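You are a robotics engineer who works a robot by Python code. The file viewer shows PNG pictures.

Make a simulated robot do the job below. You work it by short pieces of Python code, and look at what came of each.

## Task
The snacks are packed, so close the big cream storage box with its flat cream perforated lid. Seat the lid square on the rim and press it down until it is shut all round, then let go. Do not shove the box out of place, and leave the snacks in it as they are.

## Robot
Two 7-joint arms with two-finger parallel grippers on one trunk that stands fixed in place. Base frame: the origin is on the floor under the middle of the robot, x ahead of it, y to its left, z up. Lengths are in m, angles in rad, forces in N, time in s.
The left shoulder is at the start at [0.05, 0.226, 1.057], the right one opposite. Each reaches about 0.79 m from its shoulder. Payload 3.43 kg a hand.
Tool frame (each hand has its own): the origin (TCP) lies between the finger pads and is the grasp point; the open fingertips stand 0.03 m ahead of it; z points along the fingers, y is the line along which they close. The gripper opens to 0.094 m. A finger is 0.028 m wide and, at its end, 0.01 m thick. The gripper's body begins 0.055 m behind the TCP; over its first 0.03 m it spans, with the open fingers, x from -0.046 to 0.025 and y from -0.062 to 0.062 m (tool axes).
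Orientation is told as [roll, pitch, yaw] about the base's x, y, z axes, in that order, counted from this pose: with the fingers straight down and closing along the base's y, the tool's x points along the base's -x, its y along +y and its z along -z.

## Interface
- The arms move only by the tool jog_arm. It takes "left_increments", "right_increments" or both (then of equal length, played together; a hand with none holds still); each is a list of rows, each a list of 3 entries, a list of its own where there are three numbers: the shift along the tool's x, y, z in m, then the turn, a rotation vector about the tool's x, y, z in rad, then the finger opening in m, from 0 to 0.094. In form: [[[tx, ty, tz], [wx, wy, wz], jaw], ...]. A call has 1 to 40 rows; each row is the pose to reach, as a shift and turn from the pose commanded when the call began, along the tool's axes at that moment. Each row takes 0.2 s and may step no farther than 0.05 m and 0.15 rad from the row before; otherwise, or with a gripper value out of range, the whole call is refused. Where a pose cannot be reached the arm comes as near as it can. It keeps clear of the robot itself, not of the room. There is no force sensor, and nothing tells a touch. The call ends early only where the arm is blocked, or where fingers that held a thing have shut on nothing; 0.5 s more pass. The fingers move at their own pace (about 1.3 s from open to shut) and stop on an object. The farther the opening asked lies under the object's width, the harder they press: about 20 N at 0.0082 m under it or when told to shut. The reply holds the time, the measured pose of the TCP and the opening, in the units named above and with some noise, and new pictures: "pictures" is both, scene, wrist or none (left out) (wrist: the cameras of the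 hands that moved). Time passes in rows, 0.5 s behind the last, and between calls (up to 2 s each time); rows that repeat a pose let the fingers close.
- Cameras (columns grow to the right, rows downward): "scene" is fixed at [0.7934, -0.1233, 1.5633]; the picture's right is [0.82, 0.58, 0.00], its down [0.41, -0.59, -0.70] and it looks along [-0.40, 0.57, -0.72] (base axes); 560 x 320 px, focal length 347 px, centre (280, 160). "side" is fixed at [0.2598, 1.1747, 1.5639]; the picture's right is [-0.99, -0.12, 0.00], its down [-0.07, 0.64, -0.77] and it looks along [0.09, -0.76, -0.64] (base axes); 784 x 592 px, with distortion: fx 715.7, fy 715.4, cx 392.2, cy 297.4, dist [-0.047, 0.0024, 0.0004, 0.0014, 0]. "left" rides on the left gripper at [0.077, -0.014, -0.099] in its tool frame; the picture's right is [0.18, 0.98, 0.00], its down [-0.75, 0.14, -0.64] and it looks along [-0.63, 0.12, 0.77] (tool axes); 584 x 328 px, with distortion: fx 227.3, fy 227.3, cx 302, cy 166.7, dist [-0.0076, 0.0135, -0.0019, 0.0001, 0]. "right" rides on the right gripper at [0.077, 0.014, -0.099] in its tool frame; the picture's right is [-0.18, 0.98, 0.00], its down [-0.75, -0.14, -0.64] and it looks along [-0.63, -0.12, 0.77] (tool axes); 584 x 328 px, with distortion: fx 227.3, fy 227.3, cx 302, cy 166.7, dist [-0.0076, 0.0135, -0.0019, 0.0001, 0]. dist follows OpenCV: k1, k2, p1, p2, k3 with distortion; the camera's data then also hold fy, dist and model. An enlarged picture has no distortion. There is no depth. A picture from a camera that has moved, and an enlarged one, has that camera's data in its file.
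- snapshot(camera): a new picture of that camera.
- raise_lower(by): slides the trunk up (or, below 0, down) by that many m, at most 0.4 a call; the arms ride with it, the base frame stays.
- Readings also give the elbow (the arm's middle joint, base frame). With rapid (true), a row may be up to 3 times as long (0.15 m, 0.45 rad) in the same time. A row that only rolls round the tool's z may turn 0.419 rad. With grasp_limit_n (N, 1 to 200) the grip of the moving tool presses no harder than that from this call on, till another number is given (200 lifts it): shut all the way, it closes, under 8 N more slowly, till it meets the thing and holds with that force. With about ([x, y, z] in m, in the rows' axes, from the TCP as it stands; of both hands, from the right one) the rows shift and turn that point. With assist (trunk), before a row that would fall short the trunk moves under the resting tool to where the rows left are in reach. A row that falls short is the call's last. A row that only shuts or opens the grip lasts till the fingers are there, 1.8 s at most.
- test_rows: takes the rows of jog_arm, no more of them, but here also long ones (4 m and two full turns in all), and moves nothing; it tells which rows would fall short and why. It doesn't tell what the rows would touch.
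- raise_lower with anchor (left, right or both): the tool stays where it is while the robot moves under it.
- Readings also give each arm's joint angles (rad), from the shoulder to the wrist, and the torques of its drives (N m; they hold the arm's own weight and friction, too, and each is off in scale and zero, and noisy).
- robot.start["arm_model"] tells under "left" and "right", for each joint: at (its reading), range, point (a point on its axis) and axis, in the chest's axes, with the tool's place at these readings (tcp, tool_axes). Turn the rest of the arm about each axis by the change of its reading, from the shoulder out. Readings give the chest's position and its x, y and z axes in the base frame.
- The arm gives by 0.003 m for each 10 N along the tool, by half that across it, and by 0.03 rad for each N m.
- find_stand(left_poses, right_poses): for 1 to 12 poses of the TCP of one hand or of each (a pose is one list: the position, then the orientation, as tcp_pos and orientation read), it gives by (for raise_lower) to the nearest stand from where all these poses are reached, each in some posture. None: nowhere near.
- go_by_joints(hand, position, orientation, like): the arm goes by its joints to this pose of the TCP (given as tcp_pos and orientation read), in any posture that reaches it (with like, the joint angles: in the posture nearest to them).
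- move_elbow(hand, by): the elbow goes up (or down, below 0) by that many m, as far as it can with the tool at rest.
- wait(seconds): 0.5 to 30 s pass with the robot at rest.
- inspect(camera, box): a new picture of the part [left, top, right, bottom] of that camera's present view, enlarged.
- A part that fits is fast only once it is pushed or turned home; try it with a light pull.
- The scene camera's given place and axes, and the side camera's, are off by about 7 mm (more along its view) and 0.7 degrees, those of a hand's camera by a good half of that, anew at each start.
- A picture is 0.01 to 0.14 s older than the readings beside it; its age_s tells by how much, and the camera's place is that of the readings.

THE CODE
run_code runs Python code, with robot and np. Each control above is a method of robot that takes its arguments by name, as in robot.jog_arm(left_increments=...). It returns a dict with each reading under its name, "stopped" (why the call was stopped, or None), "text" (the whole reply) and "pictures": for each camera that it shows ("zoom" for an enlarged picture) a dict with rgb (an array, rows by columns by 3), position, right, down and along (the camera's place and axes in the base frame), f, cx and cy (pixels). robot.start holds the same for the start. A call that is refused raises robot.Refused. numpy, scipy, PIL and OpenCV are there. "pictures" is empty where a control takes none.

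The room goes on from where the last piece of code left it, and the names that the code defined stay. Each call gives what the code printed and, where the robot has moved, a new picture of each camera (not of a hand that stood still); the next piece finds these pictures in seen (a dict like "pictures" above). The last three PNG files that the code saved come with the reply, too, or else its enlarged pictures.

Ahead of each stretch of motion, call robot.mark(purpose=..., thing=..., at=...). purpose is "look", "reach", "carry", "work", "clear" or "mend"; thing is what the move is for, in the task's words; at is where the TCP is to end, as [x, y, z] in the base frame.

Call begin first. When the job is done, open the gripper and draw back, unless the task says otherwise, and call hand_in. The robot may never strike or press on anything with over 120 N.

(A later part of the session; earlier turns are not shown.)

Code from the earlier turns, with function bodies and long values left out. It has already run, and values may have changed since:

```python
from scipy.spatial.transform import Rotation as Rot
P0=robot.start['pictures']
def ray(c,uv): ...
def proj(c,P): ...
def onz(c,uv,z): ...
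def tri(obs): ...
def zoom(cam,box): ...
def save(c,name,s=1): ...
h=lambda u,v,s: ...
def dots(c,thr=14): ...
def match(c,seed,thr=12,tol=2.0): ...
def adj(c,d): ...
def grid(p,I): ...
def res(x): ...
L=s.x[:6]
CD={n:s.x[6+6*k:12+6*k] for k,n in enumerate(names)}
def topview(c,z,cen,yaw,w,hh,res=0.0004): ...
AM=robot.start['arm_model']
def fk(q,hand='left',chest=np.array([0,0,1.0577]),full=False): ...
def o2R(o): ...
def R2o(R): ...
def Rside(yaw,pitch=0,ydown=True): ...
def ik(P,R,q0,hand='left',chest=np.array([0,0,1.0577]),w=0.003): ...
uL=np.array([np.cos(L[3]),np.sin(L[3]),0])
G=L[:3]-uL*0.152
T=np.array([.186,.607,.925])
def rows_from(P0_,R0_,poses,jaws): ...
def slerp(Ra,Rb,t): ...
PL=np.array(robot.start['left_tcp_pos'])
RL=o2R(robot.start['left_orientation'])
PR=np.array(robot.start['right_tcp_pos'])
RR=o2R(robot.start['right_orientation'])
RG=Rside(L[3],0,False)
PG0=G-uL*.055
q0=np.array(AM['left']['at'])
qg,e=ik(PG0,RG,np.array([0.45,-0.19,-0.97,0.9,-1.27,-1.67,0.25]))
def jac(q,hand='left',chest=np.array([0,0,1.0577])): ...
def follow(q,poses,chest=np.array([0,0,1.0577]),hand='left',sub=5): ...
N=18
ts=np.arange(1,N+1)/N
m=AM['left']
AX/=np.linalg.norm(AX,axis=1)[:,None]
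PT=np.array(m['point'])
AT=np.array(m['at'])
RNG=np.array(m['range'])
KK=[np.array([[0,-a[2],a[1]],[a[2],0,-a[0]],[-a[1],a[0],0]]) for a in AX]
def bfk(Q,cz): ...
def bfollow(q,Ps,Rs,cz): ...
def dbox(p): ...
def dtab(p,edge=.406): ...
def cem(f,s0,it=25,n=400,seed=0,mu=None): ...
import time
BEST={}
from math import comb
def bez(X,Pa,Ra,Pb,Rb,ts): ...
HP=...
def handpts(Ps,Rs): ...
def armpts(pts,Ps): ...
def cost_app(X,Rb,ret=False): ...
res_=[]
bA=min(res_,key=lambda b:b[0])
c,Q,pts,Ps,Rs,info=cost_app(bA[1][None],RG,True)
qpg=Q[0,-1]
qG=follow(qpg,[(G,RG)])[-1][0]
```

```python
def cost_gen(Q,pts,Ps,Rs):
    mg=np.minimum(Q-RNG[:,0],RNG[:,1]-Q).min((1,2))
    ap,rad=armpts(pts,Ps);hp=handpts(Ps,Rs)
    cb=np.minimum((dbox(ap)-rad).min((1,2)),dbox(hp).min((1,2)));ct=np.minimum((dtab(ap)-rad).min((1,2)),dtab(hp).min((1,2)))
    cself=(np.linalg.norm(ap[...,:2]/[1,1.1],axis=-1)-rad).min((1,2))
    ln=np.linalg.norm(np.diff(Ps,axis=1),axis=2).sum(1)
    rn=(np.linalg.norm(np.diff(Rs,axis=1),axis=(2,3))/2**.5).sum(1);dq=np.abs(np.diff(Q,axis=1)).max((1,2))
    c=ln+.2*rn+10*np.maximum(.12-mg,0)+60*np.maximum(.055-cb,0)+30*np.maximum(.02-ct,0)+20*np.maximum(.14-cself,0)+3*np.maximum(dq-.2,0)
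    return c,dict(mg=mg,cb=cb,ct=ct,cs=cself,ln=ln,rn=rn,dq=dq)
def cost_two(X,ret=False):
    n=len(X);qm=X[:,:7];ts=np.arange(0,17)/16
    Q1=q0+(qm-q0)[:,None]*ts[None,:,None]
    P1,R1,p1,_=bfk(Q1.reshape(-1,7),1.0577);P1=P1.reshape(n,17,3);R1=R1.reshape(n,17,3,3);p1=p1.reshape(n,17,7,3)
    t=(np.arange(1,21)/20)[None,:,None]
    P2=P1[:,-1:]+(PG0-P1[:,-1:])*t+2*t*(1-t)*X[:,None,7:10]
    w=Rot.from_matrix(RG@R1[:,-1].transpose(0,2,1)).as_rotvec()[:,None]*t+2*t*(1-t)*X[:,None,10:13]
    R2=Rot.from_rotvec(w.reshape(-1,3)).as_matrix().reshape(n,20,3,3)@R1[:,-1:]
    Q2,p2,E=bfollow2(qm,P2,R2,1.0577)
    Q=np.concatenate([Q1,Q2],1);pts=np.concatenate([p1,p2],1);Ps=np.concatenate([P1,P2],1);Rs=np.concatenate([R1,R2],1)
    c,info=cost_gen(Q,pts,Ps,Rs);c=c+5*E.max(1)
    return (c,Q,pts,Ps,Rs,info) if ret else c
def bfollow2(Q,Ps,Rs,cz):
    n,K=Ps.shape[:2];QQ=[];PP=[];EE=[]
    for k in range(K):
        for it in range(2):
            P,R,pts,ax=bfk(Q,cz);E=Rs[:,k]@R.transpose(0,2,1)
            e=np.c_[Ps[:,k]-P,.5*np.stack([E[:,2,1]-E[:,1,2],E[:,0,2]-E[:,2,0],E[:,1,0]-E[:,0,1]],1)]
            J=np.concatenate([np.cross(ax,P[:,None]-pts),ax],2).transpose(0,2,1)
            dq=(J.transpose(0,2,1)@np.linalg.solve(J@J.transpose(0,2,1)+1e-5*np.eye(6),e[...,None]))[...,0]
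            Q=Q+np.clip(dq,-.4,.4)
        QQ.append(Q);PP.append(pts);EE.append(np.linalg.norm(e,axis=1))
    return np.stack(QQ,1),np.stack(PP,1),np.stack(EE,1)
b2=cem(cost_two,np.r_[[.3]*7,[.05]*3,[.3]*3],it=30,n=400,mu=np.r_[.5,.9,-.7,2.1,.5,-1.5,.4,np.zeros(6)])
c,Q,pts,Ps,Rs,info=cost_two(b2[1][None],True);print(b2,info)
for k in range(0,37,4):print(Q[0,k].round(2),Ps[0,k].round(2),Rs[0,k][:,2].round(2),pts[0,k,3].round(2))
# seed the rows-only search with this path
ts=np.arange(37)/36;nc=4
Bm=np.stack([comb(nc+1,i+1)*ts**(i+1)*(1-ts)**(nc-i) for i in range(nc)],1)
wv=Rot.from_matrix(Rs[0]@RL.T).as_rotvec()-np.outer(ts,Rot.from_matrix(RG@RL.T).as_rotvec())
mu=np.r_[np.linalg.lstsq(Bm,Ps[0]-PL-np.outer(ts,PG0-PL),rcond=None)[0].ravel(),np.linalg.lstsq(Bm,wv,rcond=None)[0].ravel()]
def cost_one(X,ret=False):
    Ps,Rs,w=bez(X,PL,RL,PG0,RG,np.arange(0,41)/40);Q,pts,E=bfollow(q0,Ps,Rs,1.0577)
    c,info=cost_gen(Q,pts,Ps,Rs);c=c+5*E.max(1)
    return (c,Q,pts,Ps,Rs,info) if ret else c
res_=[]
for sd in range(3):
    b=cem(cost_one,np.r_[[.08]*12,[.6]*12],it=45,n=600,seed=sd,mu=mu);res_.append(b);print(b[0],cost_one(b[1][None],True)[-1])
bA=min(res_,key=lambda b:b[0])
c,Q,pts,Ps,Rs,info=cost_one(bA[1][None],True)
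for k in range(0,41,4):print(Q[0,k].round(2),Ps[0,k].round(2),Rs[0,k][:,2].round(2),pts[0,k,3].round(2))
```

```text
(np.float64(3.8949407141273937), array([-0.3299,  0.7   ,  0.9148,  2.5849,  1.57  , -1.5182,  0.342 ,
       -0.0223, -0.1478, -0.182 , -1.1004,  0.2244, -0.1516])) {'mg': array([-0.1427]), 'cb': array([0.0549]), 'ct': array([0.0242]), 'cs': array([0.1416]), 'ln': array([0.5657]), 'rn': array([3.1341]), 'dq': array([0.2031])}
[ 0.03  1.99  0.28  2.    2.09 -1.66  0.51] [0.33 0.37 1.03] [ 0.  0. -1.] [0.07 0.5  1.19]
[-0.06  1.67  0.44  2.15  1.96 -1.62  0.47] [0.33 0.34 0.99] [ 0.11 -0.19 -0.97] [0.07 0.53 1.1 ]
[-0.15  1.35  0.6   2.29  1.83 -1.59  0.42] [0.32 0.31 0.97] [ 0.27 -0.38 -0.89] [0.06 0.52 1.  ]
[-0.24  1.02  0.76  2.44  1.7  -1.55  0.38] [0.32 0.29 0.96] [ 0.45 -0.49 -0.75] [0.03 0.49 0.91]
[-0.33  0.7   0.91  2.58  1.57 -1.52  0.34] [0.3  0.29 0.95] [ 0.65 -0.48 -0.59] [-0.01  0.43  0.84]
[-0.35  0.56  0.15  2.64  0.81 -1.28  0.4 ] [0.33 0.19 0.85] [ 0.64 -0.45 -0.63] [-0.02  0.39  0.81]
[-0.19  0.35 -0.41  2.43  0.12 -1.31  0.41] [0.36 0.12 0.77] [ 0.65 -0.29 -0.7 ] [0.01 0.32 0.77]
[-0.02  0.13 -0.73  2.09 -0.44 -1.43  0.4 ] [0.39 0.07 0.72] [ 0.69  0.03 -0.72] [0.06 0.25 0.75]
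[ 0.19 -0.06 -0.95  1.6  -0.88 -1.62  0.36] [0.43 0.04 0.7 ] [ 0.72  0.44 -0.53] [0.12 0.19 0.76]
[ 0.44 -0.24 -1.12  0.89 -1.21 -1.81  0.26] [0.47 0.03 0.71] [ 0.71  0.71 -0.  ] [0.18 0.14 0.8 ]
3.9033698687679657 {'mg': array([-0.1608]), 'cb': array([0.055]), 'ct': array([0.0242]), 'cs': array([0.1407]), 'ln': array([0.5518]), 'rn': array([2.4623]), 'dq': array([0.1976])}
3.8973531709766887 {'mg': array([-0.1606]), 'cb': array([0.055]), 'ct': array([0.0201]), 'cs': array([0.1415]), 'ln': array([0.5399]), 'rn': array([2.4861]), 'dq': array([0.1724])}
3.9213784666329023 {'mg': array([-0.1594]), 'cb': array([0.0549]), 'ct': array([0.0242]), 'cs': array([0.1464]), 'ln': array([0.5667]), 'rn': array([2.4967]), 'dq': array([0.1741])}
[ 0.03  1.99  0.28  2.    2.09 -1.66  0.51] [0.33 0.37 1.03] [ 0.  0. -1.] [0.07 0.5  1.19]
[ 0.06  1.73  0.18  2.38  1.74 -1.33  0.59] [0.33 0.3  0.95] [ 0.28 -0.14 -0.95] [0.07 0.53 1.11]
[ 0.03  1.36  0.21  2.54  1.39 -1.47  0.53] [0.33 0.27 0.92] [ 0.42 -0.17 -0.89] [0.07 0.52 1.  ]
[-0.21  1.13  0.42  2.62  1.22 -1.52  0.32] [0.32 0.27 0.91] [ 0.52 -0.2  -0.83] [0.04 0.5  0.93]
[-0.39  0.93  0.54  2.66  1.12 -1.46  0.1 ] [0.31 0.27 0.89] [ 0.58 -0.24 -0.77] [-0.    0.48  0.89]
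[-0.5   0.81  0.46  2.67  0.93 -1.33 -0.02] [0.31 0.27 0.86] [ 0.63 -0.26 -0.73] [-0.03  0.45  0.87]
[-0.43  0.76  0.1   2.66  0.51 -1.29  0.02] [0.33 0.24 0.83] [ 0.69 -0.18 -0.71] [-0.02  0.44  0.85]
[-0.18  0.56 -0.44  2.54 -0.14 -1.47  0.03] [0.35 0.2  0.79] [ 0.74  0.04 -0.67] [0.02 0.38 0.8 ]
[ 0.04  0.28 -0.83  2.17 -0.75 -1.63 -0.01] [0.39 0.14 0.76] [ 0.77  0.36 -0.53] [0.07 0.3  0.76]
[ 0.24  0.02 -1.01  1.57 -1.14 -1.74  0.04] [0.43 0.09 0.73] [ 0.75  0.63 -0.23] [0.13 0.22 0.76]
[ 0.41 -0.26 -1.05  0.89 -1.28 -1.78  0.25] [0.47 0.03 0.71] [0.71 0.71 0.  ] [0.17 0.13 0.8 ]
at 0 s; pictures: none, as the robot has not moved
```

```python
_cg=cost_gen
def cost_gen(Q,pts,Ps,Rs):
    c,info=_cg(Q,pts,Ps,Rs);return c+40*np.maximum(.08-info['mg'],0),info
b2=cem(cost_two,np.r_[[.25]*7,[.05]*3,[.3]*3],it=35,n=500,mu=np.r_[1.7,.9,-1.5,2.0,1.3,-1.5,.4,0,-.15,.1,0,0,0])
c,Q,pts,Ps,Rs,info=cost_two(b2[1][None],True);print(b2,info)
for k in range(0,37,4):print(Q[0,k].round(2),Ps[0,k].round(2),Rs[0,k][:,2].round(2),pts[0,k,3].round(2))
ts=np.arange(37)/36;nc=4
wv=Rot.from_matrix(Rs[0]@RL.T).as_rotvec()-np.outer(ts,Rot.from_matrix(RG@RL.T).as_rotvec())
mu=np.r_[np.linalg.lstsq(Bm,Ps[0]-PL-np.outer(ts,PG0-PL),rcond=None)[0].ravel(),np.linalg.lstsq(Bm,wv,rcond=None)[0].ravel()]
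res_=[]
for sd in range(3):
    b=cem(cost_one,np.r_[[.1]*12,[.7]*12],it=45,n=600,seed=sd,mu=mu);res_.append(b);print(b[0],cost_one(b[1][None],True)[-1])
bA=min(res_,key=lambda b:b[0])
c,Q,pts,Ps,Rs,info=cost_one(bA[1][None],True)
for k in range(0,41,4):print(Q[0,k].round(2),Ps[0,k].round(2),Rs[0,k][:,2].round(2),pts[0,k,3].round(2))
```

```text
(np.float64(5.461972898749451), array([ 1.8059,  1.4663, -1.2721,  2.5072,  1.6235, -1.9855,  0.7526,
        0.0651, -0.147 , -0.0928, -0.5349,  0.3144,  0.2464])) {'mg': array([-0.0014]), 'cb': array([0.0551]), 'ct': array([0.0242]), 'cs': array([0.2317]), 'ln': array([0.5911]), 'rn': array([1.8436]), 'dq': array([0.149])}
[ 0.03  1.99  0.28  2.    2.09 -1.66  0.51] [0.33 0.37 1.03] [ 0.  0. -1.] [0.07 0.5  1.19]
[ 0.47  1.86 -0.11  2.13  1.97 -1.74  0.57] [0.29 0.4  1.01] [ 0.02  0.02 -1.  ] [0.03 0.52 1.14]
[ 0.92  1.73 -0.49  2.25  1.85 -1.82  0.63] [0.28 0.39 0.99] [ 0.05  0.05 -1.  ] [0.03 0.53 1.1 ]
[ 1.36  1.6  -0.88  2.38  1.74 -1.9   0.69] [0.28 0.36 0.98] [ 0.12  0.14 -0.98] [0.06 0.53 1.07]
[ 1.81  1.47 -1.27  2.51  1.62 -1.99  0.75] [0.29 0.34 0.99] [ 0.26  0.29 -0.92] [0.1  0.53 1.08]
[ 1.59  0.92 -1.51  2.4   1.33 -1.94  1.2 ] [0.34 0.23 0.9 ] [ 0.25  0.35 -0.9 ] [0.25 0.45 1.06]
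[ 1.47  0.49 -1.7   2.09  1.11 -1.96  1.31] [0.39 0.15 0.83] [ 0.29  0.46 -0.84] [0.33 0.35 1.03]
[ 1.4   0.13 -1.89  1.71  0.94 -1.98  1.26] [0.42 0.08 0.78] [ 0.4   0.61 -0.68] [0.35 0.25 1.  ]
[ 1.3  -0.17 -2.14  1.31  0.8  -2.    1.13] [0.45 0.05 0.73] [ 0.55  0.73 -0.41] [0.33 0.16 0.97]
[ 1.11 -0.4  -2.5   0.89  0.63 -2.01  0.95] [0.47 0.03 0.71] [ 0.71  0.71 -0.  ] [0.29 0.09 0.92]
5.839329899302099 {'mg': array([-0.0014]), 'cb': array([0.055]), 'ct': array([0.0242]), 'cs': array([0.2318]), 'ln': array([0.6853]), 'rn': array([3.1298]), 'dq': array([0.1998])}
5.862241934633847 {'mg': array([-0.0014]), 'cb': array([0.055]), 'ct': array([0.0242]), 'cs': array([0.2325]), 'ln': array([0.6871]), 'rn': array([3.2546]), 'dq': array([0.1994])}
4.434313744735487 {'mg': array([0.0804]), 'cb': array([0.0089]), 'ct': array([0.02]), 'cs': array([0.1471]), 'ln': array([0.6255]), 'rn': array([2.946]), 'dq': array([0.1989])}
[ 0.03  1.99  0.28  2.    2.09 -1.66  0.51] [0.33 0.37 1.03] [ 0.  0. -1.] [0.07 0.5  1.19]
[-0.2   1.83  0.39  2.06  2.11 -1.23  0.23] [0.38 0.3  0.98] [ 0.2  -0.38 -0.9 ] [0.08 0.52 1.14]
[-0.15  1.63  0.38  2.1   2.04 -1.22  0.1 ] [0.38 0.3  0.97] [ 0.27 -0.49 -0.83] [0.07 0.53 1.08]
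[-0.14  1.29  0.51  2.2   1.85 -1.43  0.12] [0.35 0.3  0.96] [ 0.31 -0.53 -0.79] [0.06 0.52 0.98]
[-0.29  1.04  0.59  2.33  1.71 -1.46  0.07] [0.33 0.29 0.91] [ 0.33 -0.57 -0.75] [0.02 0.49 0.92]
[-0.42  0.87  0.42  2.43  1.47 -1.31 -0.  ] [0.31 0.25 0.85] [ 0.36 -0.6  -0.72] [-0.01  0.46  0.88]
[-0.35  0.75 -0.    2.41  1.02 -1.14  0.02] [0.32 0.18 0.78] [ 0.41 -0.57 -0.72] [-0.01  0.43  0.84]
[-0.17  0.49 -0.41  2.29  0.4  -1.19  0.09] [0.35 0.12 0.72] [ 0.51 -0.41 -0.76] [0.02 0.36 0.79]
[ 0.01  0.2  -0.72  2.05 -0.28 -1.35  0.13] [0.4  0.06 0.7 ] [ 0.66 -0.06 -0.75] [0.07 0.27 0.76]
[ 0.23 -0.04 -0.96  1.58 -0.87 -1.57  0.18] [0.44 0.03 0.7 ] [ 0.76  0.41 -0.5 ] [0.13 0.2  0.77]
[ 0.43 -0.25 -1.09  0.89 -1.23 -1.8   0.26] [0.47 0.03 0.71] [0.71 0.71 0.  ] [0.18 0.14 0.8 ]
at 0 s; pictures: none, as the robot has not moved
```

```python
def cost_two(X,ret=False):
    n=len(X);qm=X[:,:7];ts=np.arange(0,17)/16;nc=(X.shape[1]-7)//6;K=28
    Q1=q0+(qm-q0)[:,None]*ts[None,:,None]
    P1,R1,p1,_=bfk(Q1.reshape(-1,7),1.0577);P1=P1.reshape(n,17,3);R1=R1.reshape(n,17,3,3);p1=p1.reshape(n,17,7,3)
    t=(np.arange(1,K+1)/K)[None,:,None]
    P2=P1[:,-1:]+(PG0-P1[:,-1:])*t
    w=Rot.from_matrix(RG@R1[:,-1].transpose(0,2,1)).as_rotvec()[:,None]*t
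    for i in range(nc):
        b=comb(nc+1,i+1)*t**(i+1)*(1-t)**(nc-i)
        P2=P2+b*X[:,None,7+3*i:10+3*i];w=w+b*X[:,None,7+3*nc+3*i:10+3*nc+3*i]
    R2=Rot.from_rotvec(w.reshape(-1,3)).as_matrix().reshape(n,K,3,3)@R1[:,-1:]
    Q2,p2,E=bfollow2(qm,P2,R2,1.0577)
    Q=np.concatenate([Q1,Q2],1);pts=np.concatenate([p1,p2],1);Ps=np.concatenate([P1,P2],1);Rs=np.concatenate([R1,R2],1)
    c,info=cost_gen(Q,pts,Ps,Rs);c=c+5*E.max(1)+40*np.maximum(pts[:,-1,3,2]-.805,0)
    return (c,Q,pts,Ps,Rs,info) if ret else c
res2=[]
for sd in range(3):
    b=cem(cost_two,np.r_[[.25]*7,[.06]*9,[.6]*9],it=40,n=600,seed=sd,mu=np.r_[1.6,.9,-1.3,2.1,.8,-1.5,.4,[0,-.05,.05]*3,np.zeros(9)]);res2.append(b)
    print(b[0],cost_two(b[1][None],True)[-1])
b2=min(res2,key=lambda b:b[0]);c,Q,pts,Ps,Rs,info=cost_two(b2[1][None],True)
for k in range(0,45,4):print(Q[0,k].round(2),Ps[0,k].round(2),Rs[0,k][:,2].round(2),pts[0,k,3].round(2))
def cost_jj(X,ret=False):
    n=len(X);qm=X[:,:7];ts=np.arange(0,17)/16
    Q=np.concatenate([q0+(qm-q0)[:,None]*ts[None,:,None],qm[:,None]+(qg-qm)[:,None]*ts[None,1:,None]],1)
    P1,R1,p1,_=bfk(Q.reshape(-1,7),1.0577);Ps=P1.reshape(n,33,3);Rs=R1.reshape(n,33,3,3);pts=p1.reshape(n,33,7,3)
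    c,info=cost_gen(Q,pts,Ps,Rs)
    return (c,Q,pts,Ps,Rs,info) if ret else c
bj=cem(cost_jj,np.array([.4]*7),it=30,n=500,mu=np.array([1.6,.6,-1.3,2.,.5,-1.5,.4]))
c,Q,pts,Ps,Rs,info=cost_jj(bj[1][None],True);print(bj,info)
for k in range(0,33,4):print(Q[0,k].round(2),Ps[0,k].round(2),Rs[0,k][:,2].round(2),pts[0,k,3].round(2))
```

```text
1.5874980052422127 {'mg': array([0.1232]), 'cb': array([0.0551]), 'ct': array([0.0234]), 'cs': array([0.1686]), 'ln': array([0.8889]), 'rn': array([3.291]), 'dq': array([0.1985])}
1.6628935247629575 {'mg': array([0.1233]), 'cb': array([0.0555]), 'ct': array([0.0242]), 'cs': array([0.1689]), 'ln': array([0.9389]), 'rn': array([3.3698]), 'dq': array([0.1993])}
1.607159621035594 {'mg': array([0.1237]), 'cb': array([0.0556]), 'ct': array([0.0214]), 'cs': array([0.1686]), 'ln': array([0.8741]), 'rn': array([3.4908]), 'dq': array([0.1995])}
[ 0.03  1.99  0.28  2.    2.09 -1.66  0.51] [0.33 0.37 1.03] [ 0.  0. -1.] [0.07 0.5  1.19]
[ 0.38  1.87  0.    2.09  1.97 -1.62  0.37] [0.32 0.39 1.02] [ 0.14 -0.03 -0.99] [0.04 0.52 1.15]
[ 0.73  1.74 -0.27  2.19  1.85 -1.59  0.24] [0.33 0.37 1.02] [ 0.28 -0.06 -0.96] [0.03 0.53 1.1 ]
[ 1.08  1.61 -0.55  2.28  1.73 -1.55  0.1 ] [0.35 0.34 1.02] [ 0.42 -0.1  -0.9 ] [0.06 0.53 1.07]
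[ 1.44  1.49 -0.83  2.38  1.62 -1.52 -0.03] [0.36 0.29 1.04] [ 0.56 -0.12 -0.82] [0.09 0.53 1.07]
[ 1.44  0.86 -1.02  2.06  1.19 -1.59  0.09] [0.49 0.18 1.02] [ 0.59 -0.14 -0.79] [0.26 0.44 1.04]
[ 1.39  0.51 -1.15  1.68  0.9  -1.29 -0.04] [0.59 0.07 0.98] [ 0.68 -0.26 -0.69] [0.32 0.36 1.02]
[ 1.27  0.32 -1.24  1.44  0.59 -0.93 -0.03] [ 0.64 -0.01  0.93] [ 0.78 -0.37 -0.51] [0.33 0.3  0.98]
[ 1.02  0.23 -1.25  1.41 -0.02 -0.78  0.26] [ 0.63 -0.04  0.86] [ 0.88 -0.35 -0.31] [0.31 0.28 0.91]
[ 0.72  0.19 -1.26  1.45 -0.65 -0.98  0.54] [ 0.57 -0.03  0.79] [ 0.97 -0.16 -0.16] [0.25 0.26 0.84]
[ 0.53  0.09 -1.33  1.37 -0.95 -1.43  0.55] [0.5  0.01 0.73] [ 0.97  0.22 -0.1 ] [0.21 0.23 0.8 ]
[ 0.52 -0.21 -1.27  0.89 -1.02 -1.88  0.3 ] [0.47 0.03 0.71] [ 0.71  0.71 -0.  ] [0.2  0.14 0.8 ]
(np.float64(2.2932301006350695), array([ 2.402 ,  0.3166, -1.7403,  2.1794,  1.8851, -1.7358,  1.2707])) {'mg': array([0.134]), 'cb': array([0.055]), 'ct': array([0.0022]), 'cs': array([0.1371]), 'ln': array([0.9667]), 'rn': array([3.6733]), 'dq': array([0.2])}
[ 0.03  1.99  0.28  2.    2.09 -1.66  0.51] [0.33 0.37 1.03] [ 0.  0. -1.] [0.07 0.5  1.19]
[ 0.62  1.58 -0.22  2.04  2.04 -1.68  0.7 ] [0.33 0.35 0.99] [ 0.07 -0.35 -0.94] [0.07 0.53 1.07]
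[ 1.22  1.16 -0.73  2.09  1.99 -1.7   0.89] [0.35 0.22 1.  ] [ 0.01 -0.45 -0.89] [0.18 0.5  1.02]
[ 1.81  0.74 -1.23  2.13  1.94 -1.72  1.08] [0.33 0.11 1.03] [ 0.08 -0.16 -0.98] [0.28 0.42 1.12]
[ 2.4   0.32 -1.74  2.18  1.89 -1.74  1.27] [0.32 0.09 1.04] [ 0.45  0.39 -0.8 ] [0.25 0.3  1.27]
[ 1.9   0.17 -1.56  1.86  1.09 -1.74  1.01] [ 0.46 -0.02  1.03] [ 0.73  0.11 -0.67] [0.34 0.26 1.16]
[ 1.4   0.02 -1.38  1.54  0.29 -1.75  0.76] [ 0.56 -0.04  0.97] [ 0.87  0.18 -0.47] [0.35 0.21 1.01]
[ 0.9  -0.12 -1.2   1.21 -0.51 -1.75  0.5 ] [0.57 0.01 0.84] [ 0.81  0.52 -0.28] [0.29 0.17 0.88]
[ 0.4  -0.27 -1.02  0.89 -1.31 -1.76  0.25] [0.47 0.03 0.71] [ 0.71  0.71 -0.  ] [0.17 0.13 0.8 ]
at 0 s; pictures: none, as the robot has not moved
```

```python
cS=adj(P0['side'],CD['side']);cR=adj(P0['right'],CD['right']);cL=adj(P0['left'],CD['left'])
print(onz(cS,(25,272),.70),[onz(cS,(0,200),z) for z in (.75,.8,.85,.9)])
print([onz(cR,(251,175),z) for z in (0,.35,.7)])
print('table corner',onz(cS,(636,540),.70))
a=zoom('side',[0,80,240,300]);b=zoom('right',[200,150,320,230]);c=zoom('left',[0,170,160,328])
save(a,'a.png');save(b,'b.png');save(c,'c.png')
```

```text
[1.1102 0.1671 0.7   ] [array([ 1.243 , -0.0053,  0.75  ]), array([1.1826, 0.0671, 0.8   ]), array([1.1223, 0.1396, 0.85  ]), array([1.0619, 0.212 , 0.9   ])]
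[array([ 1.284 , -0.4907,  0.    ]), array([ 0.9911, -0.327 ,  0.35  ]), array([ 0.6982, -0.1634,  0.7   ])]
table corner [-0.0018  0.6308  0.7   ]
at 0 s; pictures: a.png, b.png, c.png
```

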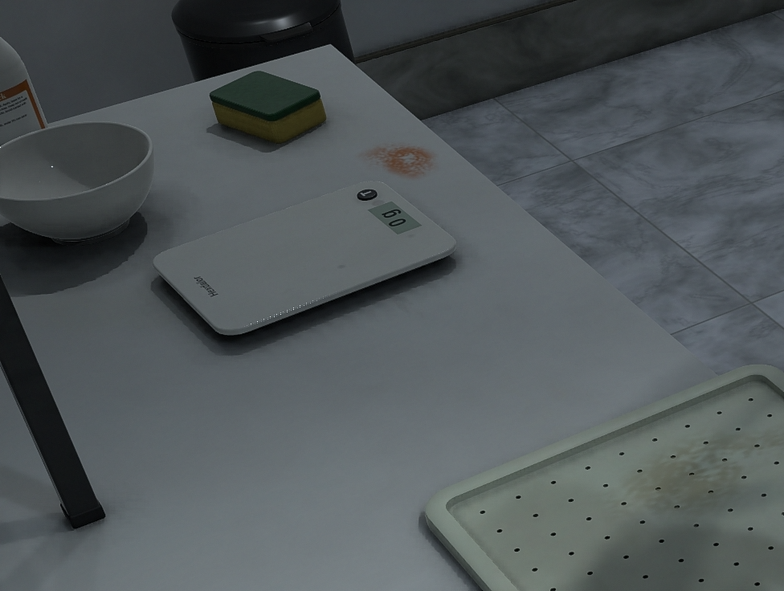

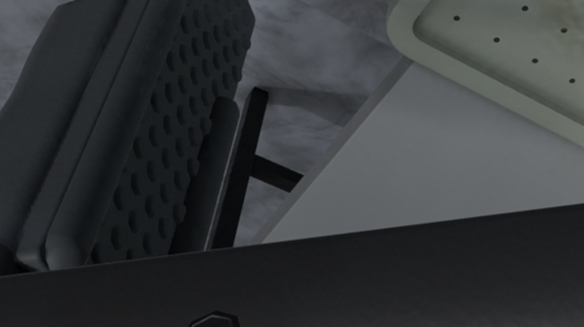

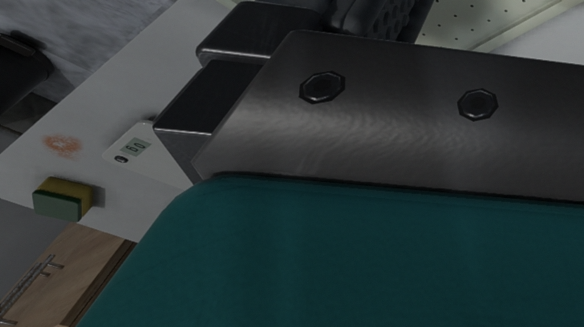

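```python
b3=cem(cost_two,np.r_[[.1]*7,[.03]*9,[.25]*9],it=50,n=700,seed=5,mu=b2[1])
c,Q,pts,Ps,Rs,info=cost_two(b3[1][None],True);print(b3[0],info)
for k in range(0,45,4):print(Q[0,k].round(2),Ps[0,k].round(2),Rs[0,k][:,2].round(2),pts[0,k,3].round(2))
bb=b3 if b3[0]<b2[0] else b2
qm=bb[1][:7];Pm,Rm=fk(qm)
ease=lambda t:(1-np.cos(np.pi*t))/2
N=11
rp=[(PR+np.array([-.03,-.33,0])*ease(k/N),RR) for k in range(1,N+1)]
rows=rows_from(PR,RR,rp,[.094]*N)
t=robot.test_rows(right_increments=rows);print(t['text'])
if 'fall short' not in t['text'] or 'no' in t['text'].lower().split('short')[-1][:8]:
    robot.mark(purpose='clear',thing='space above the lid',at=[float(v) for v in rp[-1][0]])
    r=robot.jog_arm(right_increments=rows);print(r['text'])
    robot.mark(purpose='reach',thing='flat cream perforated lid',at=[float(v) for v in G])
    r=robot.go_by_joints(hand='left',position=[float(v) for v in Pm],orientation=[float(v) for v in R2o(Rm)],like=[float(v) for v in qm]);print(r['text'])
```

```text
1.5553738870844034 {'mg': array([0.1214]), 'cb': array([0.055]), 'ct': array([0.02]), 'cs': array([0.1687]), 'ln': array([0.8706]), 'rn': array([3.1891]), 'dq': array([0.2])}
[ 0.03  1.99  0.28  2.    2.09 -1.66  0.51] [0.33 0.37 1.03] [ 0.  0. -1.] [0.07 0.5  1.19]
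[ 0.33  1.84  0.06  2.06  1.98 -1.68  0.42] [0.32 0.39 1.03] [ 0.11 -0.04 -0.99] [0.04 0.52 1.14]
[ 0.64  1.69 -0.17  2.13  1.87 -1.69  0.33] [0.33 0.38 1.02] [ 0.21 -0.07 -0.97] [0.05 0.53 1.1 ]
[ 0.95  1.55 -0.39  2.19  1.77 -1.71  0.25] [0.34 0.35 1.02] [ 0.32 -0.1  -0.94] [0.07 0.53 1.06]
[ 1.25  1.4  -0.62  2.25  1.66 -1.73  0.16] [0.36 0.31 1.04] [ 0.43 -0.09 -0.9 ] [0.12 0.52 1.05]
[ 1.4   0.81 -0.84  1.98  1.29 -1.86  0.21] [0.47 0.2  1.04] [ 0.46 -0.09 -0.88] [0.27 0.43 1.03]
[ 1.37  0.48 -1.01  1.65  1.04 -1.59  0.02] [0.56 0.09 0.99] [ 0.51 -0.19 -0.84] [0.32 0.35 1.01]
[ 1.25  0.3  -1.12  1.43  0.81 -1.21 -0.09] [0.62 0.01 0.91] [ 0.62 -0.3  -0.73] [0.33 0.3  0.97]
[ 1.05  0.24 -1.22  1.39  0.36 -0.88  0.08] [ 0.63 -0.03  0.83] [ 0.77 -0.35 -0.53] [0.31 0.28 0.92]
[ 0.76  0.19 -1.23  1.41 -0.41 -0.88  0.45] [ 0.59 -0.03  0.77] [ 0.93 -0.23 -0.3 ] [0.26 0.27 0.84]
[ 0.56  0.09 -1.3   1.35 -0.88 -1.3   0.57] [ 0.52 -0.    0.72] [ 0.98  0.14 -0.15] [0.22 0.24 0.8 ]
[ 0.52 -0.21 -1.28  0.89 -1.02 -1.89  0.3 ] [0.47 0.03 0.71] [ 0.71  0.71 -0.  ] [0.2  0.14 0.8 ]
every row is in reach
clock: 2.6
left_tcp_pos: [0.3289, 0.3735, 1.0335]
left_orientation: [0.001, 0.0, 0.0]
left_opening: 0.0938
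left_joint angles: [0.028, 1.995, 0.284, 1.998, 2.087, -1.656, 0.506]
left_joint torques: [7.68, 12.86, 6.09, -3.38, 0.05, 0.08, -0.01]
left_elbow: [0.0653, 0.5027, 1.1883]
right_tcp_pos: [0.3764, -0.2995, 1.0403]
right_orientation: [0.002, -0.002, -0.001]
right_opening: 0.0942
right_joint angles: [1.96, 1.129, -1.454, 1.913, -1.237, 1.946, -2.285]
right_joint torques: [7.88, -3.04, 5.62, -1.2, -0.12, 0.03, -0.12]
right_elbow: [0.1873, -0.4884, 1.1164]
right joints allow a turn about the tool's z of: [5.411, -0.698]
trunk travel left (down, up): [-0.085, 0.182]
chest position: [-0.0009, 0.0, 1.0573]
chest axes: [[1.0, 0.0, 0.0001], [0.0, 1.0, 0.0001], [-0.0001, -0.0001, 1.0]]
clock: 5.5
left_tcp_pos: [0.3625, 0.3134, 1.0359]
left_orientation: [0.22, -0.401, -0.718]
left_opening: 0.0938
left_joint angles: [1.23, 1.382, -0.588, 2.251, 1.656, -1.749, 0.162]
left_joint torques: [9.01, 3.33, 6.0, -1.97, -0.19, 0.31, 0.1]
left_elbow: [0.1184, 0.5232, 1.0518]
right_tcp_pos: [0.3766, -0.299, 1.0403]
right_orientation: [0.0, -0.002, -0.001]
right_opening: 0.0942
right_joint angles: [1.974, 1.129, -1.473, 1.913, -1.236, 1.939, -2.285]
right_joint torques: [8.53, -2.66, 5.84, -2.16, -0.08, -0.02, -0.12]
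right_elbow: [0.1859, -0.4906, 1.118]
trunk travel left (down, up): [-0.085, 0.182]
chest position: [-0.0008, 0.0001, 1.0577]
chest axes: [[1.0, 0.0, 0.0], [0.0, 1.0, 0.0], [0.0, 0.0, 1.0]]
at 6 s; pictures: scene, right, left, side
```

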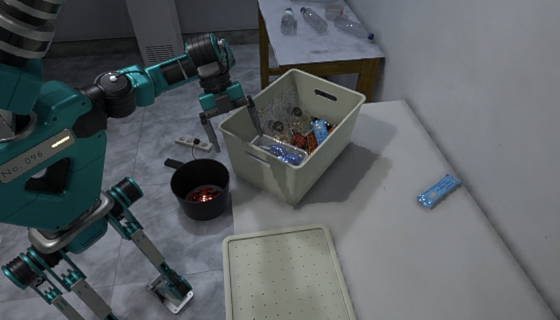

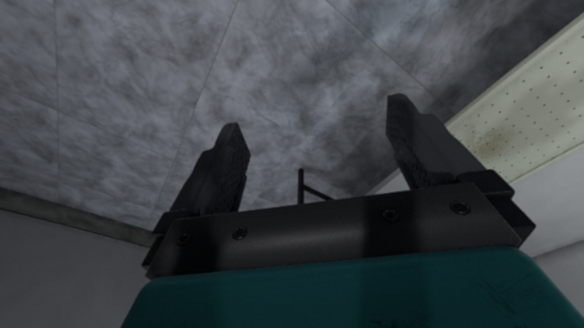

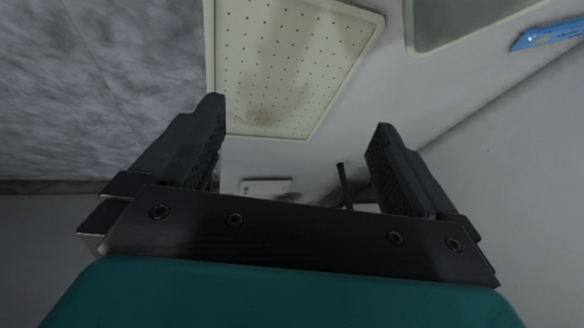

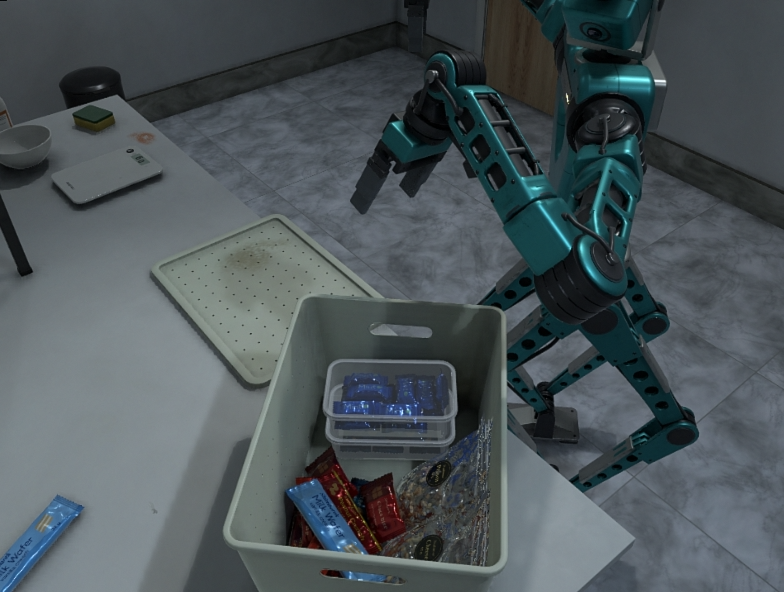

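```python
S=r
def cur(S,hand='left'): return np.array(S[hand+'_tcp_pos']),o2R(S[hand+'_orientation']),np.array(S[hand+'_joint angles'])
Zl2=zoom('left',[170,0,440,150]);ZsbRef=zoom('scene',[205,55,385,185]);ZdbRef=zoom('side',[200,275,540,592]);ZsBase=zoom('scene',[205,60,385,215])
c2=adj(Zl2,CD['left']);I4=np.array([[0,4],[8,4],[0,12],[8,12]],float)
M2=(Zl2,)+match(Zl2,list(zip(I4,proj(c2,grid(L,I4)))),8)
print('resid',(proj(c2,grid(L,M2[1]))-M2[2]).mean(0),Zl2['f'])
def resample(Ps,Rs,vp=.04,vr=.125,ramp=3,nmax=40):
    d=np.maximum(np.linalg.norm(np.diff(Ps,axis=0),axis=1)/vp,np.linalg.norm(np.diff(Rs,axis=0),axis=(1,2))/2**.5/vr)
    s=np.r_[0,np.cumsum(d)];n=1
    while True:
        k=np.arange(n);v=np.minimum(1,np.minimum((k+1)/ramp,(n-k)/(ramp+1)))
        if v.sum()>=s[-1] or n==nmax:break
        n+=1
    out=[]
    for x in np.cumsum(v)/v.sum()*s[-1]:
        f=np.interp(x,s,np.arange(len(s)));i=min(int(f),len(s)-2);a=f-i
        out.append((Ps[i]*(1-a)+Ps[i+1]*a,slerp(Rs[i],Rs[i+1],a)))
    return out
Pc,Rc,qc=cur(S)
Ps,Rs,w=bez(bb[1][None,7:],Pc,Rc,PG0,RG,np.linspace(0,1,200))
lp=resample(Ps[0],Rs[0]);print(len(lp))
for (q,e),(P,R) in zip(follow(qc,lp),lp):
    pt=fk(q,full=True)[2];ap,rad=armpts(pt[None,None],P[None,None]);hp=handpts(P[None,None],R[None,None])
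    print(q.round(2),round(e,3),P.round(3),(dbox(ap)-rad).min().round(3),dtab(hp).min().round(3),(dtab(ap)-rad).min().round(3))
jaws=list(np.maximum(.05,.094-.005*np.arange(1,len(lp)+1)))
print(robot.test_rows(left_increments=rows_from(Pc,Rc,lp+[(G,RG),(G+[0,0,.1],RG)],jaws+[.05,.05]))['text'])
```

```text
111 0.040728536272436416
resid [-1.4584  0.426 ] 491.4
28
[ 1.26  1.3  -0.61  2.23  1.62 -1.8   0.19] 0.0 [0.372 0.304 1.039] 0.083 0.284 0.263
[ 1.31  1.18 -0.65  2.19  1.54 -1.85  0.23] 0.0 [0.391 0.286 1.042] 0.071 0.287 0.257
[ 1.36  1.02 -0.72  2.13  1.45 -1.89  0.25] 0.0 [0.418 0.258 1.043] 0.067 0.288 0.254
[ 1.39  0.9  -0.79  2.05  1.36 -1.89  0.24] 0.0 [0.446 0.229 1.041] 0.066 0.284 0.253
[ 1.41  0.79 -0.85  1.97  1.28 -1.86  0.21] 0.0 [0.472 0.2   1.035] 0.064 0.278 0.251
[ 1.41  0.7  -0.9   1.88  1.21 -1.81  0.17] 0.0 [0.498 0.171 1.026] 0.061 0.268 0.248
[ 1.41  0.61 -0.95  1.8   1.15 -1.74  0.12] 0.0 [0.523 0.142 1.014] 0.058 0.256 0.244
[ 1.39  0.53 -0.99  1.71  1.09 -1.66  0.07] 0.0 [0.546 0.114 0.999] 0.057 0.241 0.238
[ 1.37  0.46 -1.03  1.63  1.03 -1.57  0.01] 0.0 [0.568 0.085 0.982] 0.057 0.223 0.23
[ 1.34  0.4  -1.06  1.55  0.96 -1.46 -0.03] 0.0 [0.588 0.058 0.961] 0.058 0.201 0.22
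[ 1.31  0.34 -1.1   1.48  0.89 -1.33 -0.07] 0.0 [0.606 0.032 0.937] 0.06 0.176 0.207
[ 1.25  0.3  -1.14  1.42  0.8  -1.19 -0.08] 0.0 [0.62  0.007 0.909] 0.06 0.147 0.19
[ 1.18  0.26 -1.18  1.39  0.65 -1.03 -0.05] 0.0 [ 0.627 -0.015  0.876] 0.058 0.114 0.168
[ 1.08  0.24 -1.22  1.39  0.42 -0.9   0.06] 0.0 [ 0.627 -0.03   0.841] 0.056 0.078 0.14
[ 0.96  0.22 -1.23  1.4   0.11 -0.83  0.21] 0.0 [ 0.617 -0.036  0.81 ] 0.059 0.048 0.108
[ 0.84  0.21 -1.23  1.41 -0.21 -0.84  0.36] 0.0 [ 0.601 -0.036  0.783] 0.065 0.026 0.079
[ 0.74  0.19 -1.24  1.41 -0.48 -0.91  0.49] 0.0 [ 0.582 -0.03   0.762] 0.071 0.021 0.061
[ 0.67  0.16 -1.27  1.4  -0.67 -1.02  0.56] 0.0 [ 0.562 -0.022  0.745] 0.078 0.023 0.053
[ 0.62  0.14 -1.29  1.38 -0.78 -1.16  0.59] 0.0 [ 0.544 -0.013  0.733] 0.086 0.023 0.051
[ 0.58  0.1  -1.31  1.35 -0.86 -1.29  0.58] 0.0 [ 0.527 -0.004  0.724] 0.097 0.023 0.054
[ 0.55  0.06 -1.32  1.32 -0.91 -1.41  0.55] 0.0 [0.513 0.004 0.718] 0.109 0.023 0.06
[ 0.53  0.02 -1.33  1.27 -0.94 -1.52  0.5 ] 0.0 [0.5   0.011 0.713] 0.122 0.023 0.068
[ 0.52 -0.03 -1.33  1.21 -0.96 -1.62  0.46] 0.0 [0.49  0.017 0.71 ] 0.136 0.022 0.077
[ 0.52 -0.07 -1.32  1.13 -0.98 -1.71  0.41] 0.0 [0.481 0.022 0.708] 0.15 0.023 0.087
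[ 0.52 -0.13 -1.31  1.05 -0.99 -1.79  0.37] 0.0 [0.474 0.027 0.707] 0.166 0.023 0.098
[ 0.52 -0.17 -1.31  0.98 -0.99 -1.85  0.34] 0.0 [0.469 0.03  0.706] 0.178 0.023 0.107
[ 0.53 -0.2  -1.3   0.92 -0.99 -1.88  0.32] 0.0 [0.466 0.031 0.706] 0.186 0.024 0.113
[ 0.53 -0.21 -1.3   0.89 -0.99 -1.89  0.31] 0.0 [0.465 0.032 0.706] 0.191 0.024 0.117
every row is in reach
at 6 s; pictures: scene, side, 031_zoom.png, 032_zoom.png, 033_zoom.png
```

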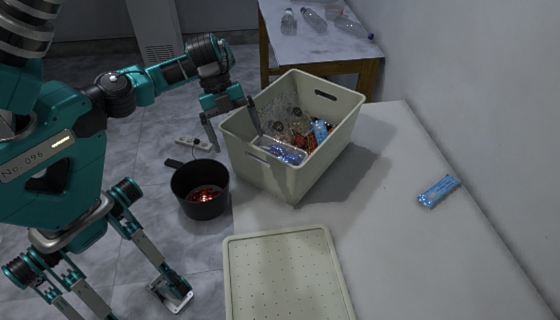

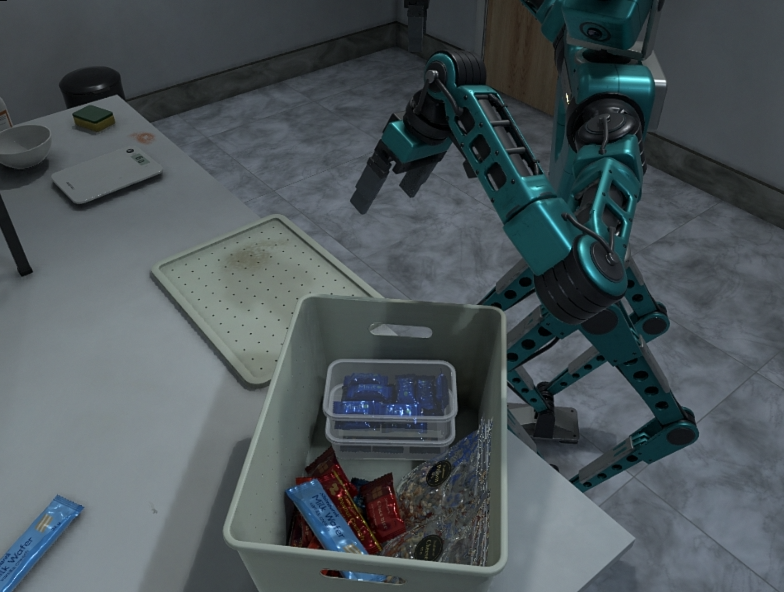

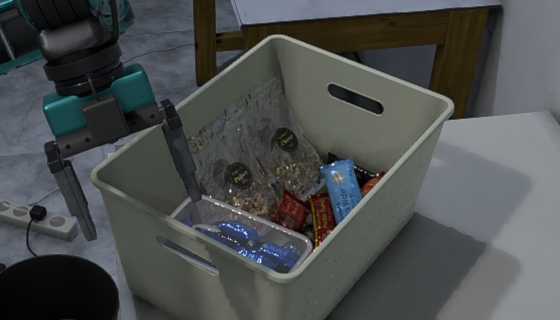

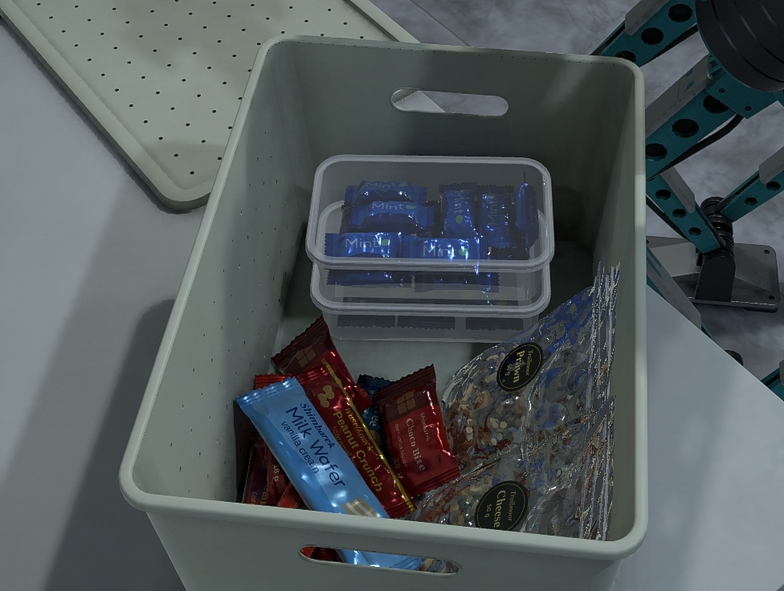

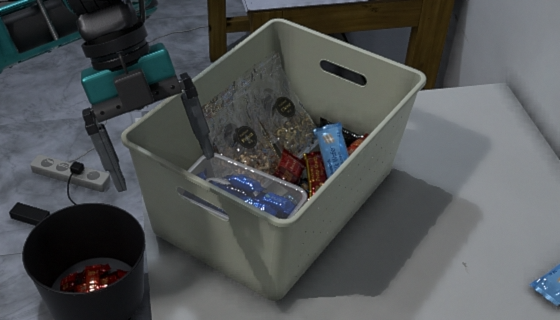

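```python
lp2=[(P-uL*.008*np.exp(-((k-18)/5)**2),R) for k,(P,R) in enumerate(lp)]
robot.mark(purpose='reach',thing='flat cream perforated lid',at=[float(v) for v in G])
S=robot.jog_arm(left_increments=rows_from(Pc,Rc,lp2,jaws))
def show(S):
    print('stopped',S['stopped'])
    print('\n'.join(l for l in S['text'].split('\n') if not l.startswith('right') and not l.startswith('chest axes')))
show(S)
Pc,Rc,qc=cur(S);print(Rc,Pc-PG0)
a=zoom('left',[130,0,480,230]);b=zoom('side',[250,150,500,340]);c=zoom('scene',[120,220,300,320])
save(a,'a.png',2);save(b,'b.png');save(c,'c.png',2)
```

```text
stopped None
clock: 11.4
left_tcp_pos: [0.4651, 0.0311, 0.7051]
left_orientation: [1.573, -0.002, -0.789]
left_opening: 0.0501
left_joint angles: [0.578, -0.202, -1.389, 0.89, -0.885, -1.934, 0.34]
left_joint torques: [14.72, -8.08, 2.72, 4.62, -0.84, -0.41, -0.05]
left_elbow: [0.2117, 0.1441, 0.8124]
left joints allow a turn about the tool's z of: [3.316, -1.571]
trunk travel left (down, up): [-0.085, 0.182]
chest position: [-0.0008, 0.0001, 1.0575]
[[-0.7046 -0.003   0.7096]
 [ 0.7096 -0.0001  0.7046]
 [-0.002   1.      0.0022]] [ 0.0001 -0.0009 -0.0009]
at 11 s; pictures: scene, left, side, a.png, b.png, c.png
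```

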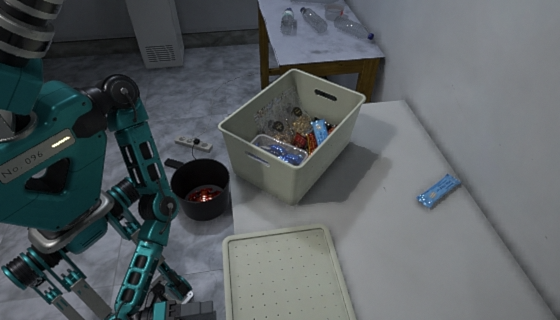

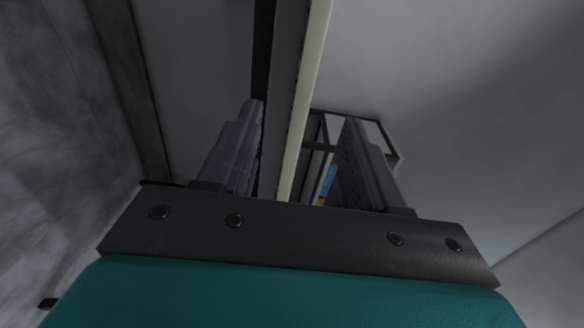

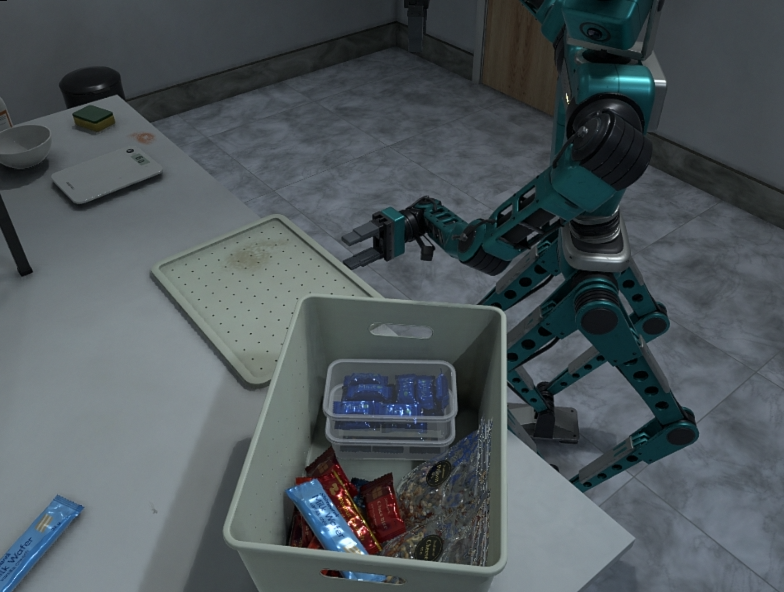

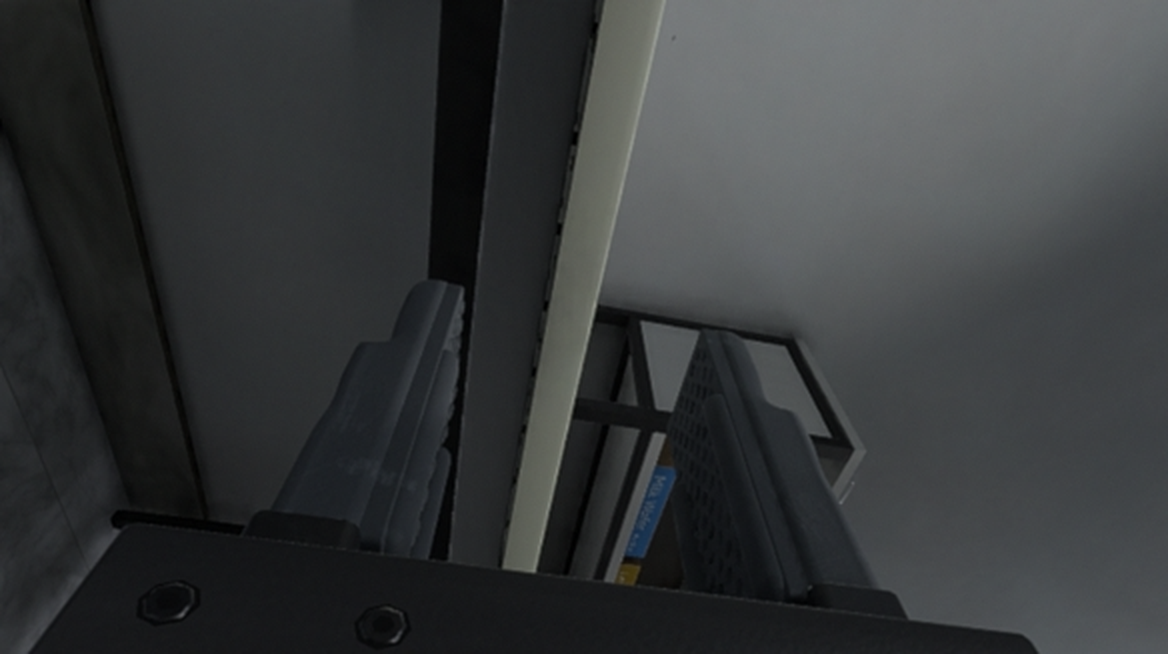

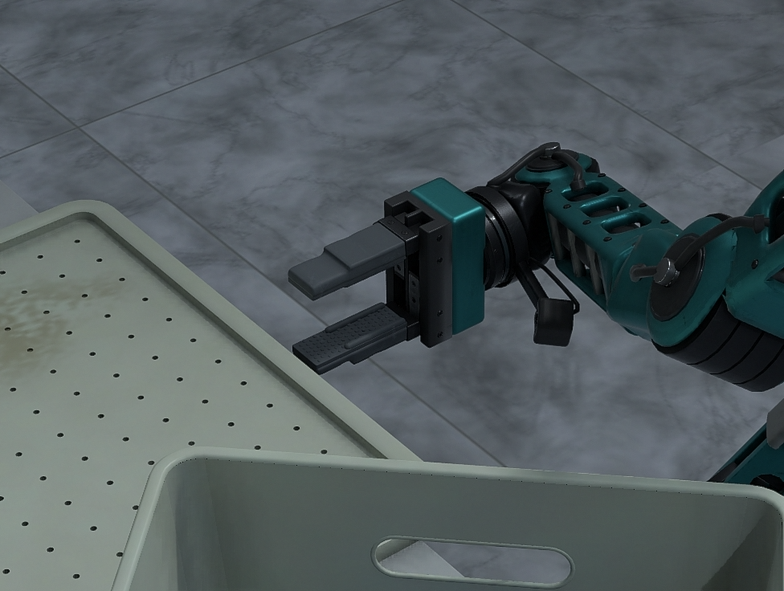

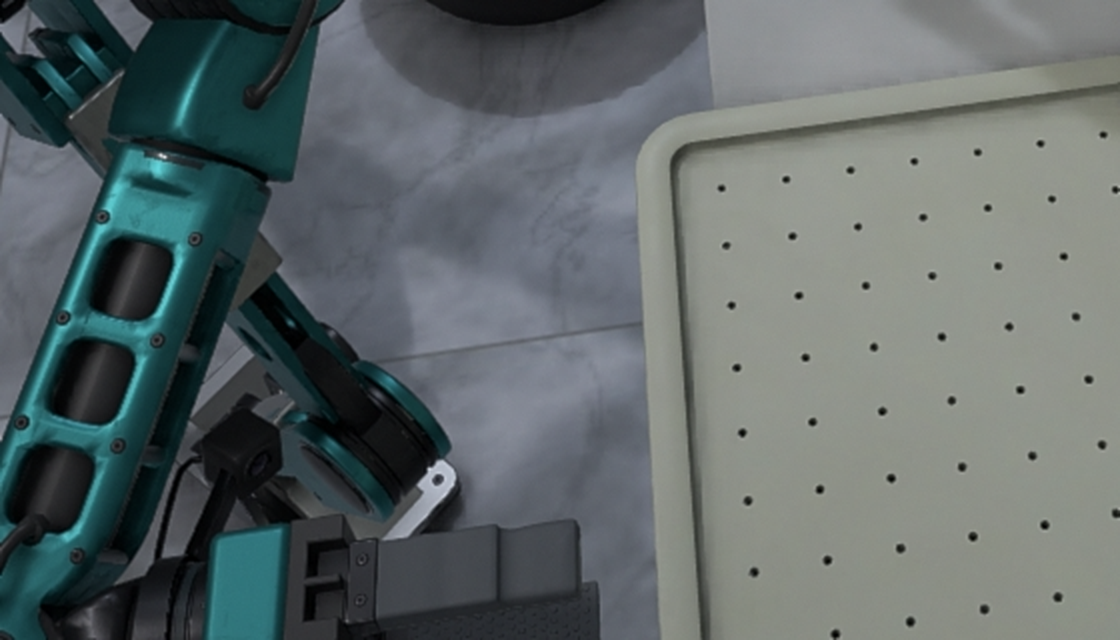

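```python
ca=adj(a,CD['left']);cb=adj(b,CD['side']);cc=adj(c,CD['scene'])
def onplane(c,uv,n,d0):
    o,d=ray(c,uv);return o+d*(d0-n@o)/(n@d)
for nm,uv,off in (('top',(665,2),0),('top',(540,570),0),('bot',(603,2),0),('bot',(503,568),0),('tabtop',(595,10),.035),('tabbot',(503,2),.035)):
    print(nm,onplane(ca,h(*uv,2),uL,uL@G+off))
vL=np.array([uL[1],-uL[0],0])
def lidc(p): return np.array([(p-L[:3])@uL,(p-L[:3])@vL,p[2]])
print('tcp',lidc(Pc))
print('upper tip',lidc(onz(cc,h(580,525,2),Pc[2]+.03)),lidc(onz(cc,h(582,590,2),Pc[2]+.033)),'lower tip',lidc(onz(cc,h(597,583,2),Pc[2]-.025)),'lid edge',lidc(onz(cc,h(656,560,2),.712)),'table',lidc(onz(cc,h(711,80,2),.70)))
print('side tips',lidc(onz(cb,(292,345),Pc[2]-.025)),lidc(onz(cb,(317,367),Pc[2]-.025)))
```

```text
top [0.4565 0.1184 0.7107]
top [0.5723 0.0024 0.7119]
bot [0.4581 0.1169 0.699 ]
bot [0.5732 0.0015 0.699 ]
tabtop [0.4856 0.1389 0.6992]
tabbot [0.4874 0.137  0.6777]
tcp [-0.2076  0.0007  0.7051]
upper tip [-0.1774 -0.017   0.7351] [-0.1771  0.0088  0.7381] lower tip [-0.1778 -0.0162  0.6801] lid edge [-0.1515 -0.0085  0.712 ] table [-0.1155 -0.2305  0.7   ]
side tips [-0.18    0.0135  0.6801] [-0.179  -0.0156  0.6801]
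at 11 s; pictures: none, as the robot has not moved
```

```python
G=L[:3]-uL*.1505;G[2]=.705
RGg=Rside(L[3],0,False)
def line(Pa,Ra,Pb,Rb,n): return [(Pa+(Pb-Pa)*ease(k/n),slerp(Ra,Rb,ease(k/n))) for k in range(1,n+1)]
lp=line(Pc,Rc,G,RGg,5)+[(G,RGg)]*2
robot.mark(purpose='reach',thing='flat cream perforated lid',at=[float(v) for v in G])
S=robot.jog_arm(left_increments=rows_from(Pc,Rc,lp,[.046,.042,.038,.034,.03,.03,0]))
show(S);Pc,Rc,qc=cur(S);print(lidc(Pc))
a=zoom('left',[130,0,480,230]);b=zoom('side',[250,170,450,320]);c=zoom('scene',[170,220,350,320])
save(a,'a.png',2);save(b,'b.png');save(c,'c.png',2)
```

```text
stopped None
clock: 13.4
left_tcp_pos: [0.5048, 0.0734, 0.7052]
left_orientation: [1.563, 0.002, -0.787]
left_opening: 0.016
left_joint angles: [0.623, -0.11, -1.34, 0.915, -0.853, -1.84, 0.339]
left_joint torques: [15.79, -6.36, 2.75, 5.0, -0.92, -0.38, -0.02]
left_elbow: [0.2285, 0.1757, 0.8169]
left joints allow a turn about the tool's z of: [3.84, -2.618]
trunk travel left (down, up): [-0.085, 0.182]
chest position: [-0.0007, 0.0001, 1.0574]
[-0.1496 -0.0012  0.7052]
at 13 s; pictures: scene, left, side, a.png, b.png, c.png
```

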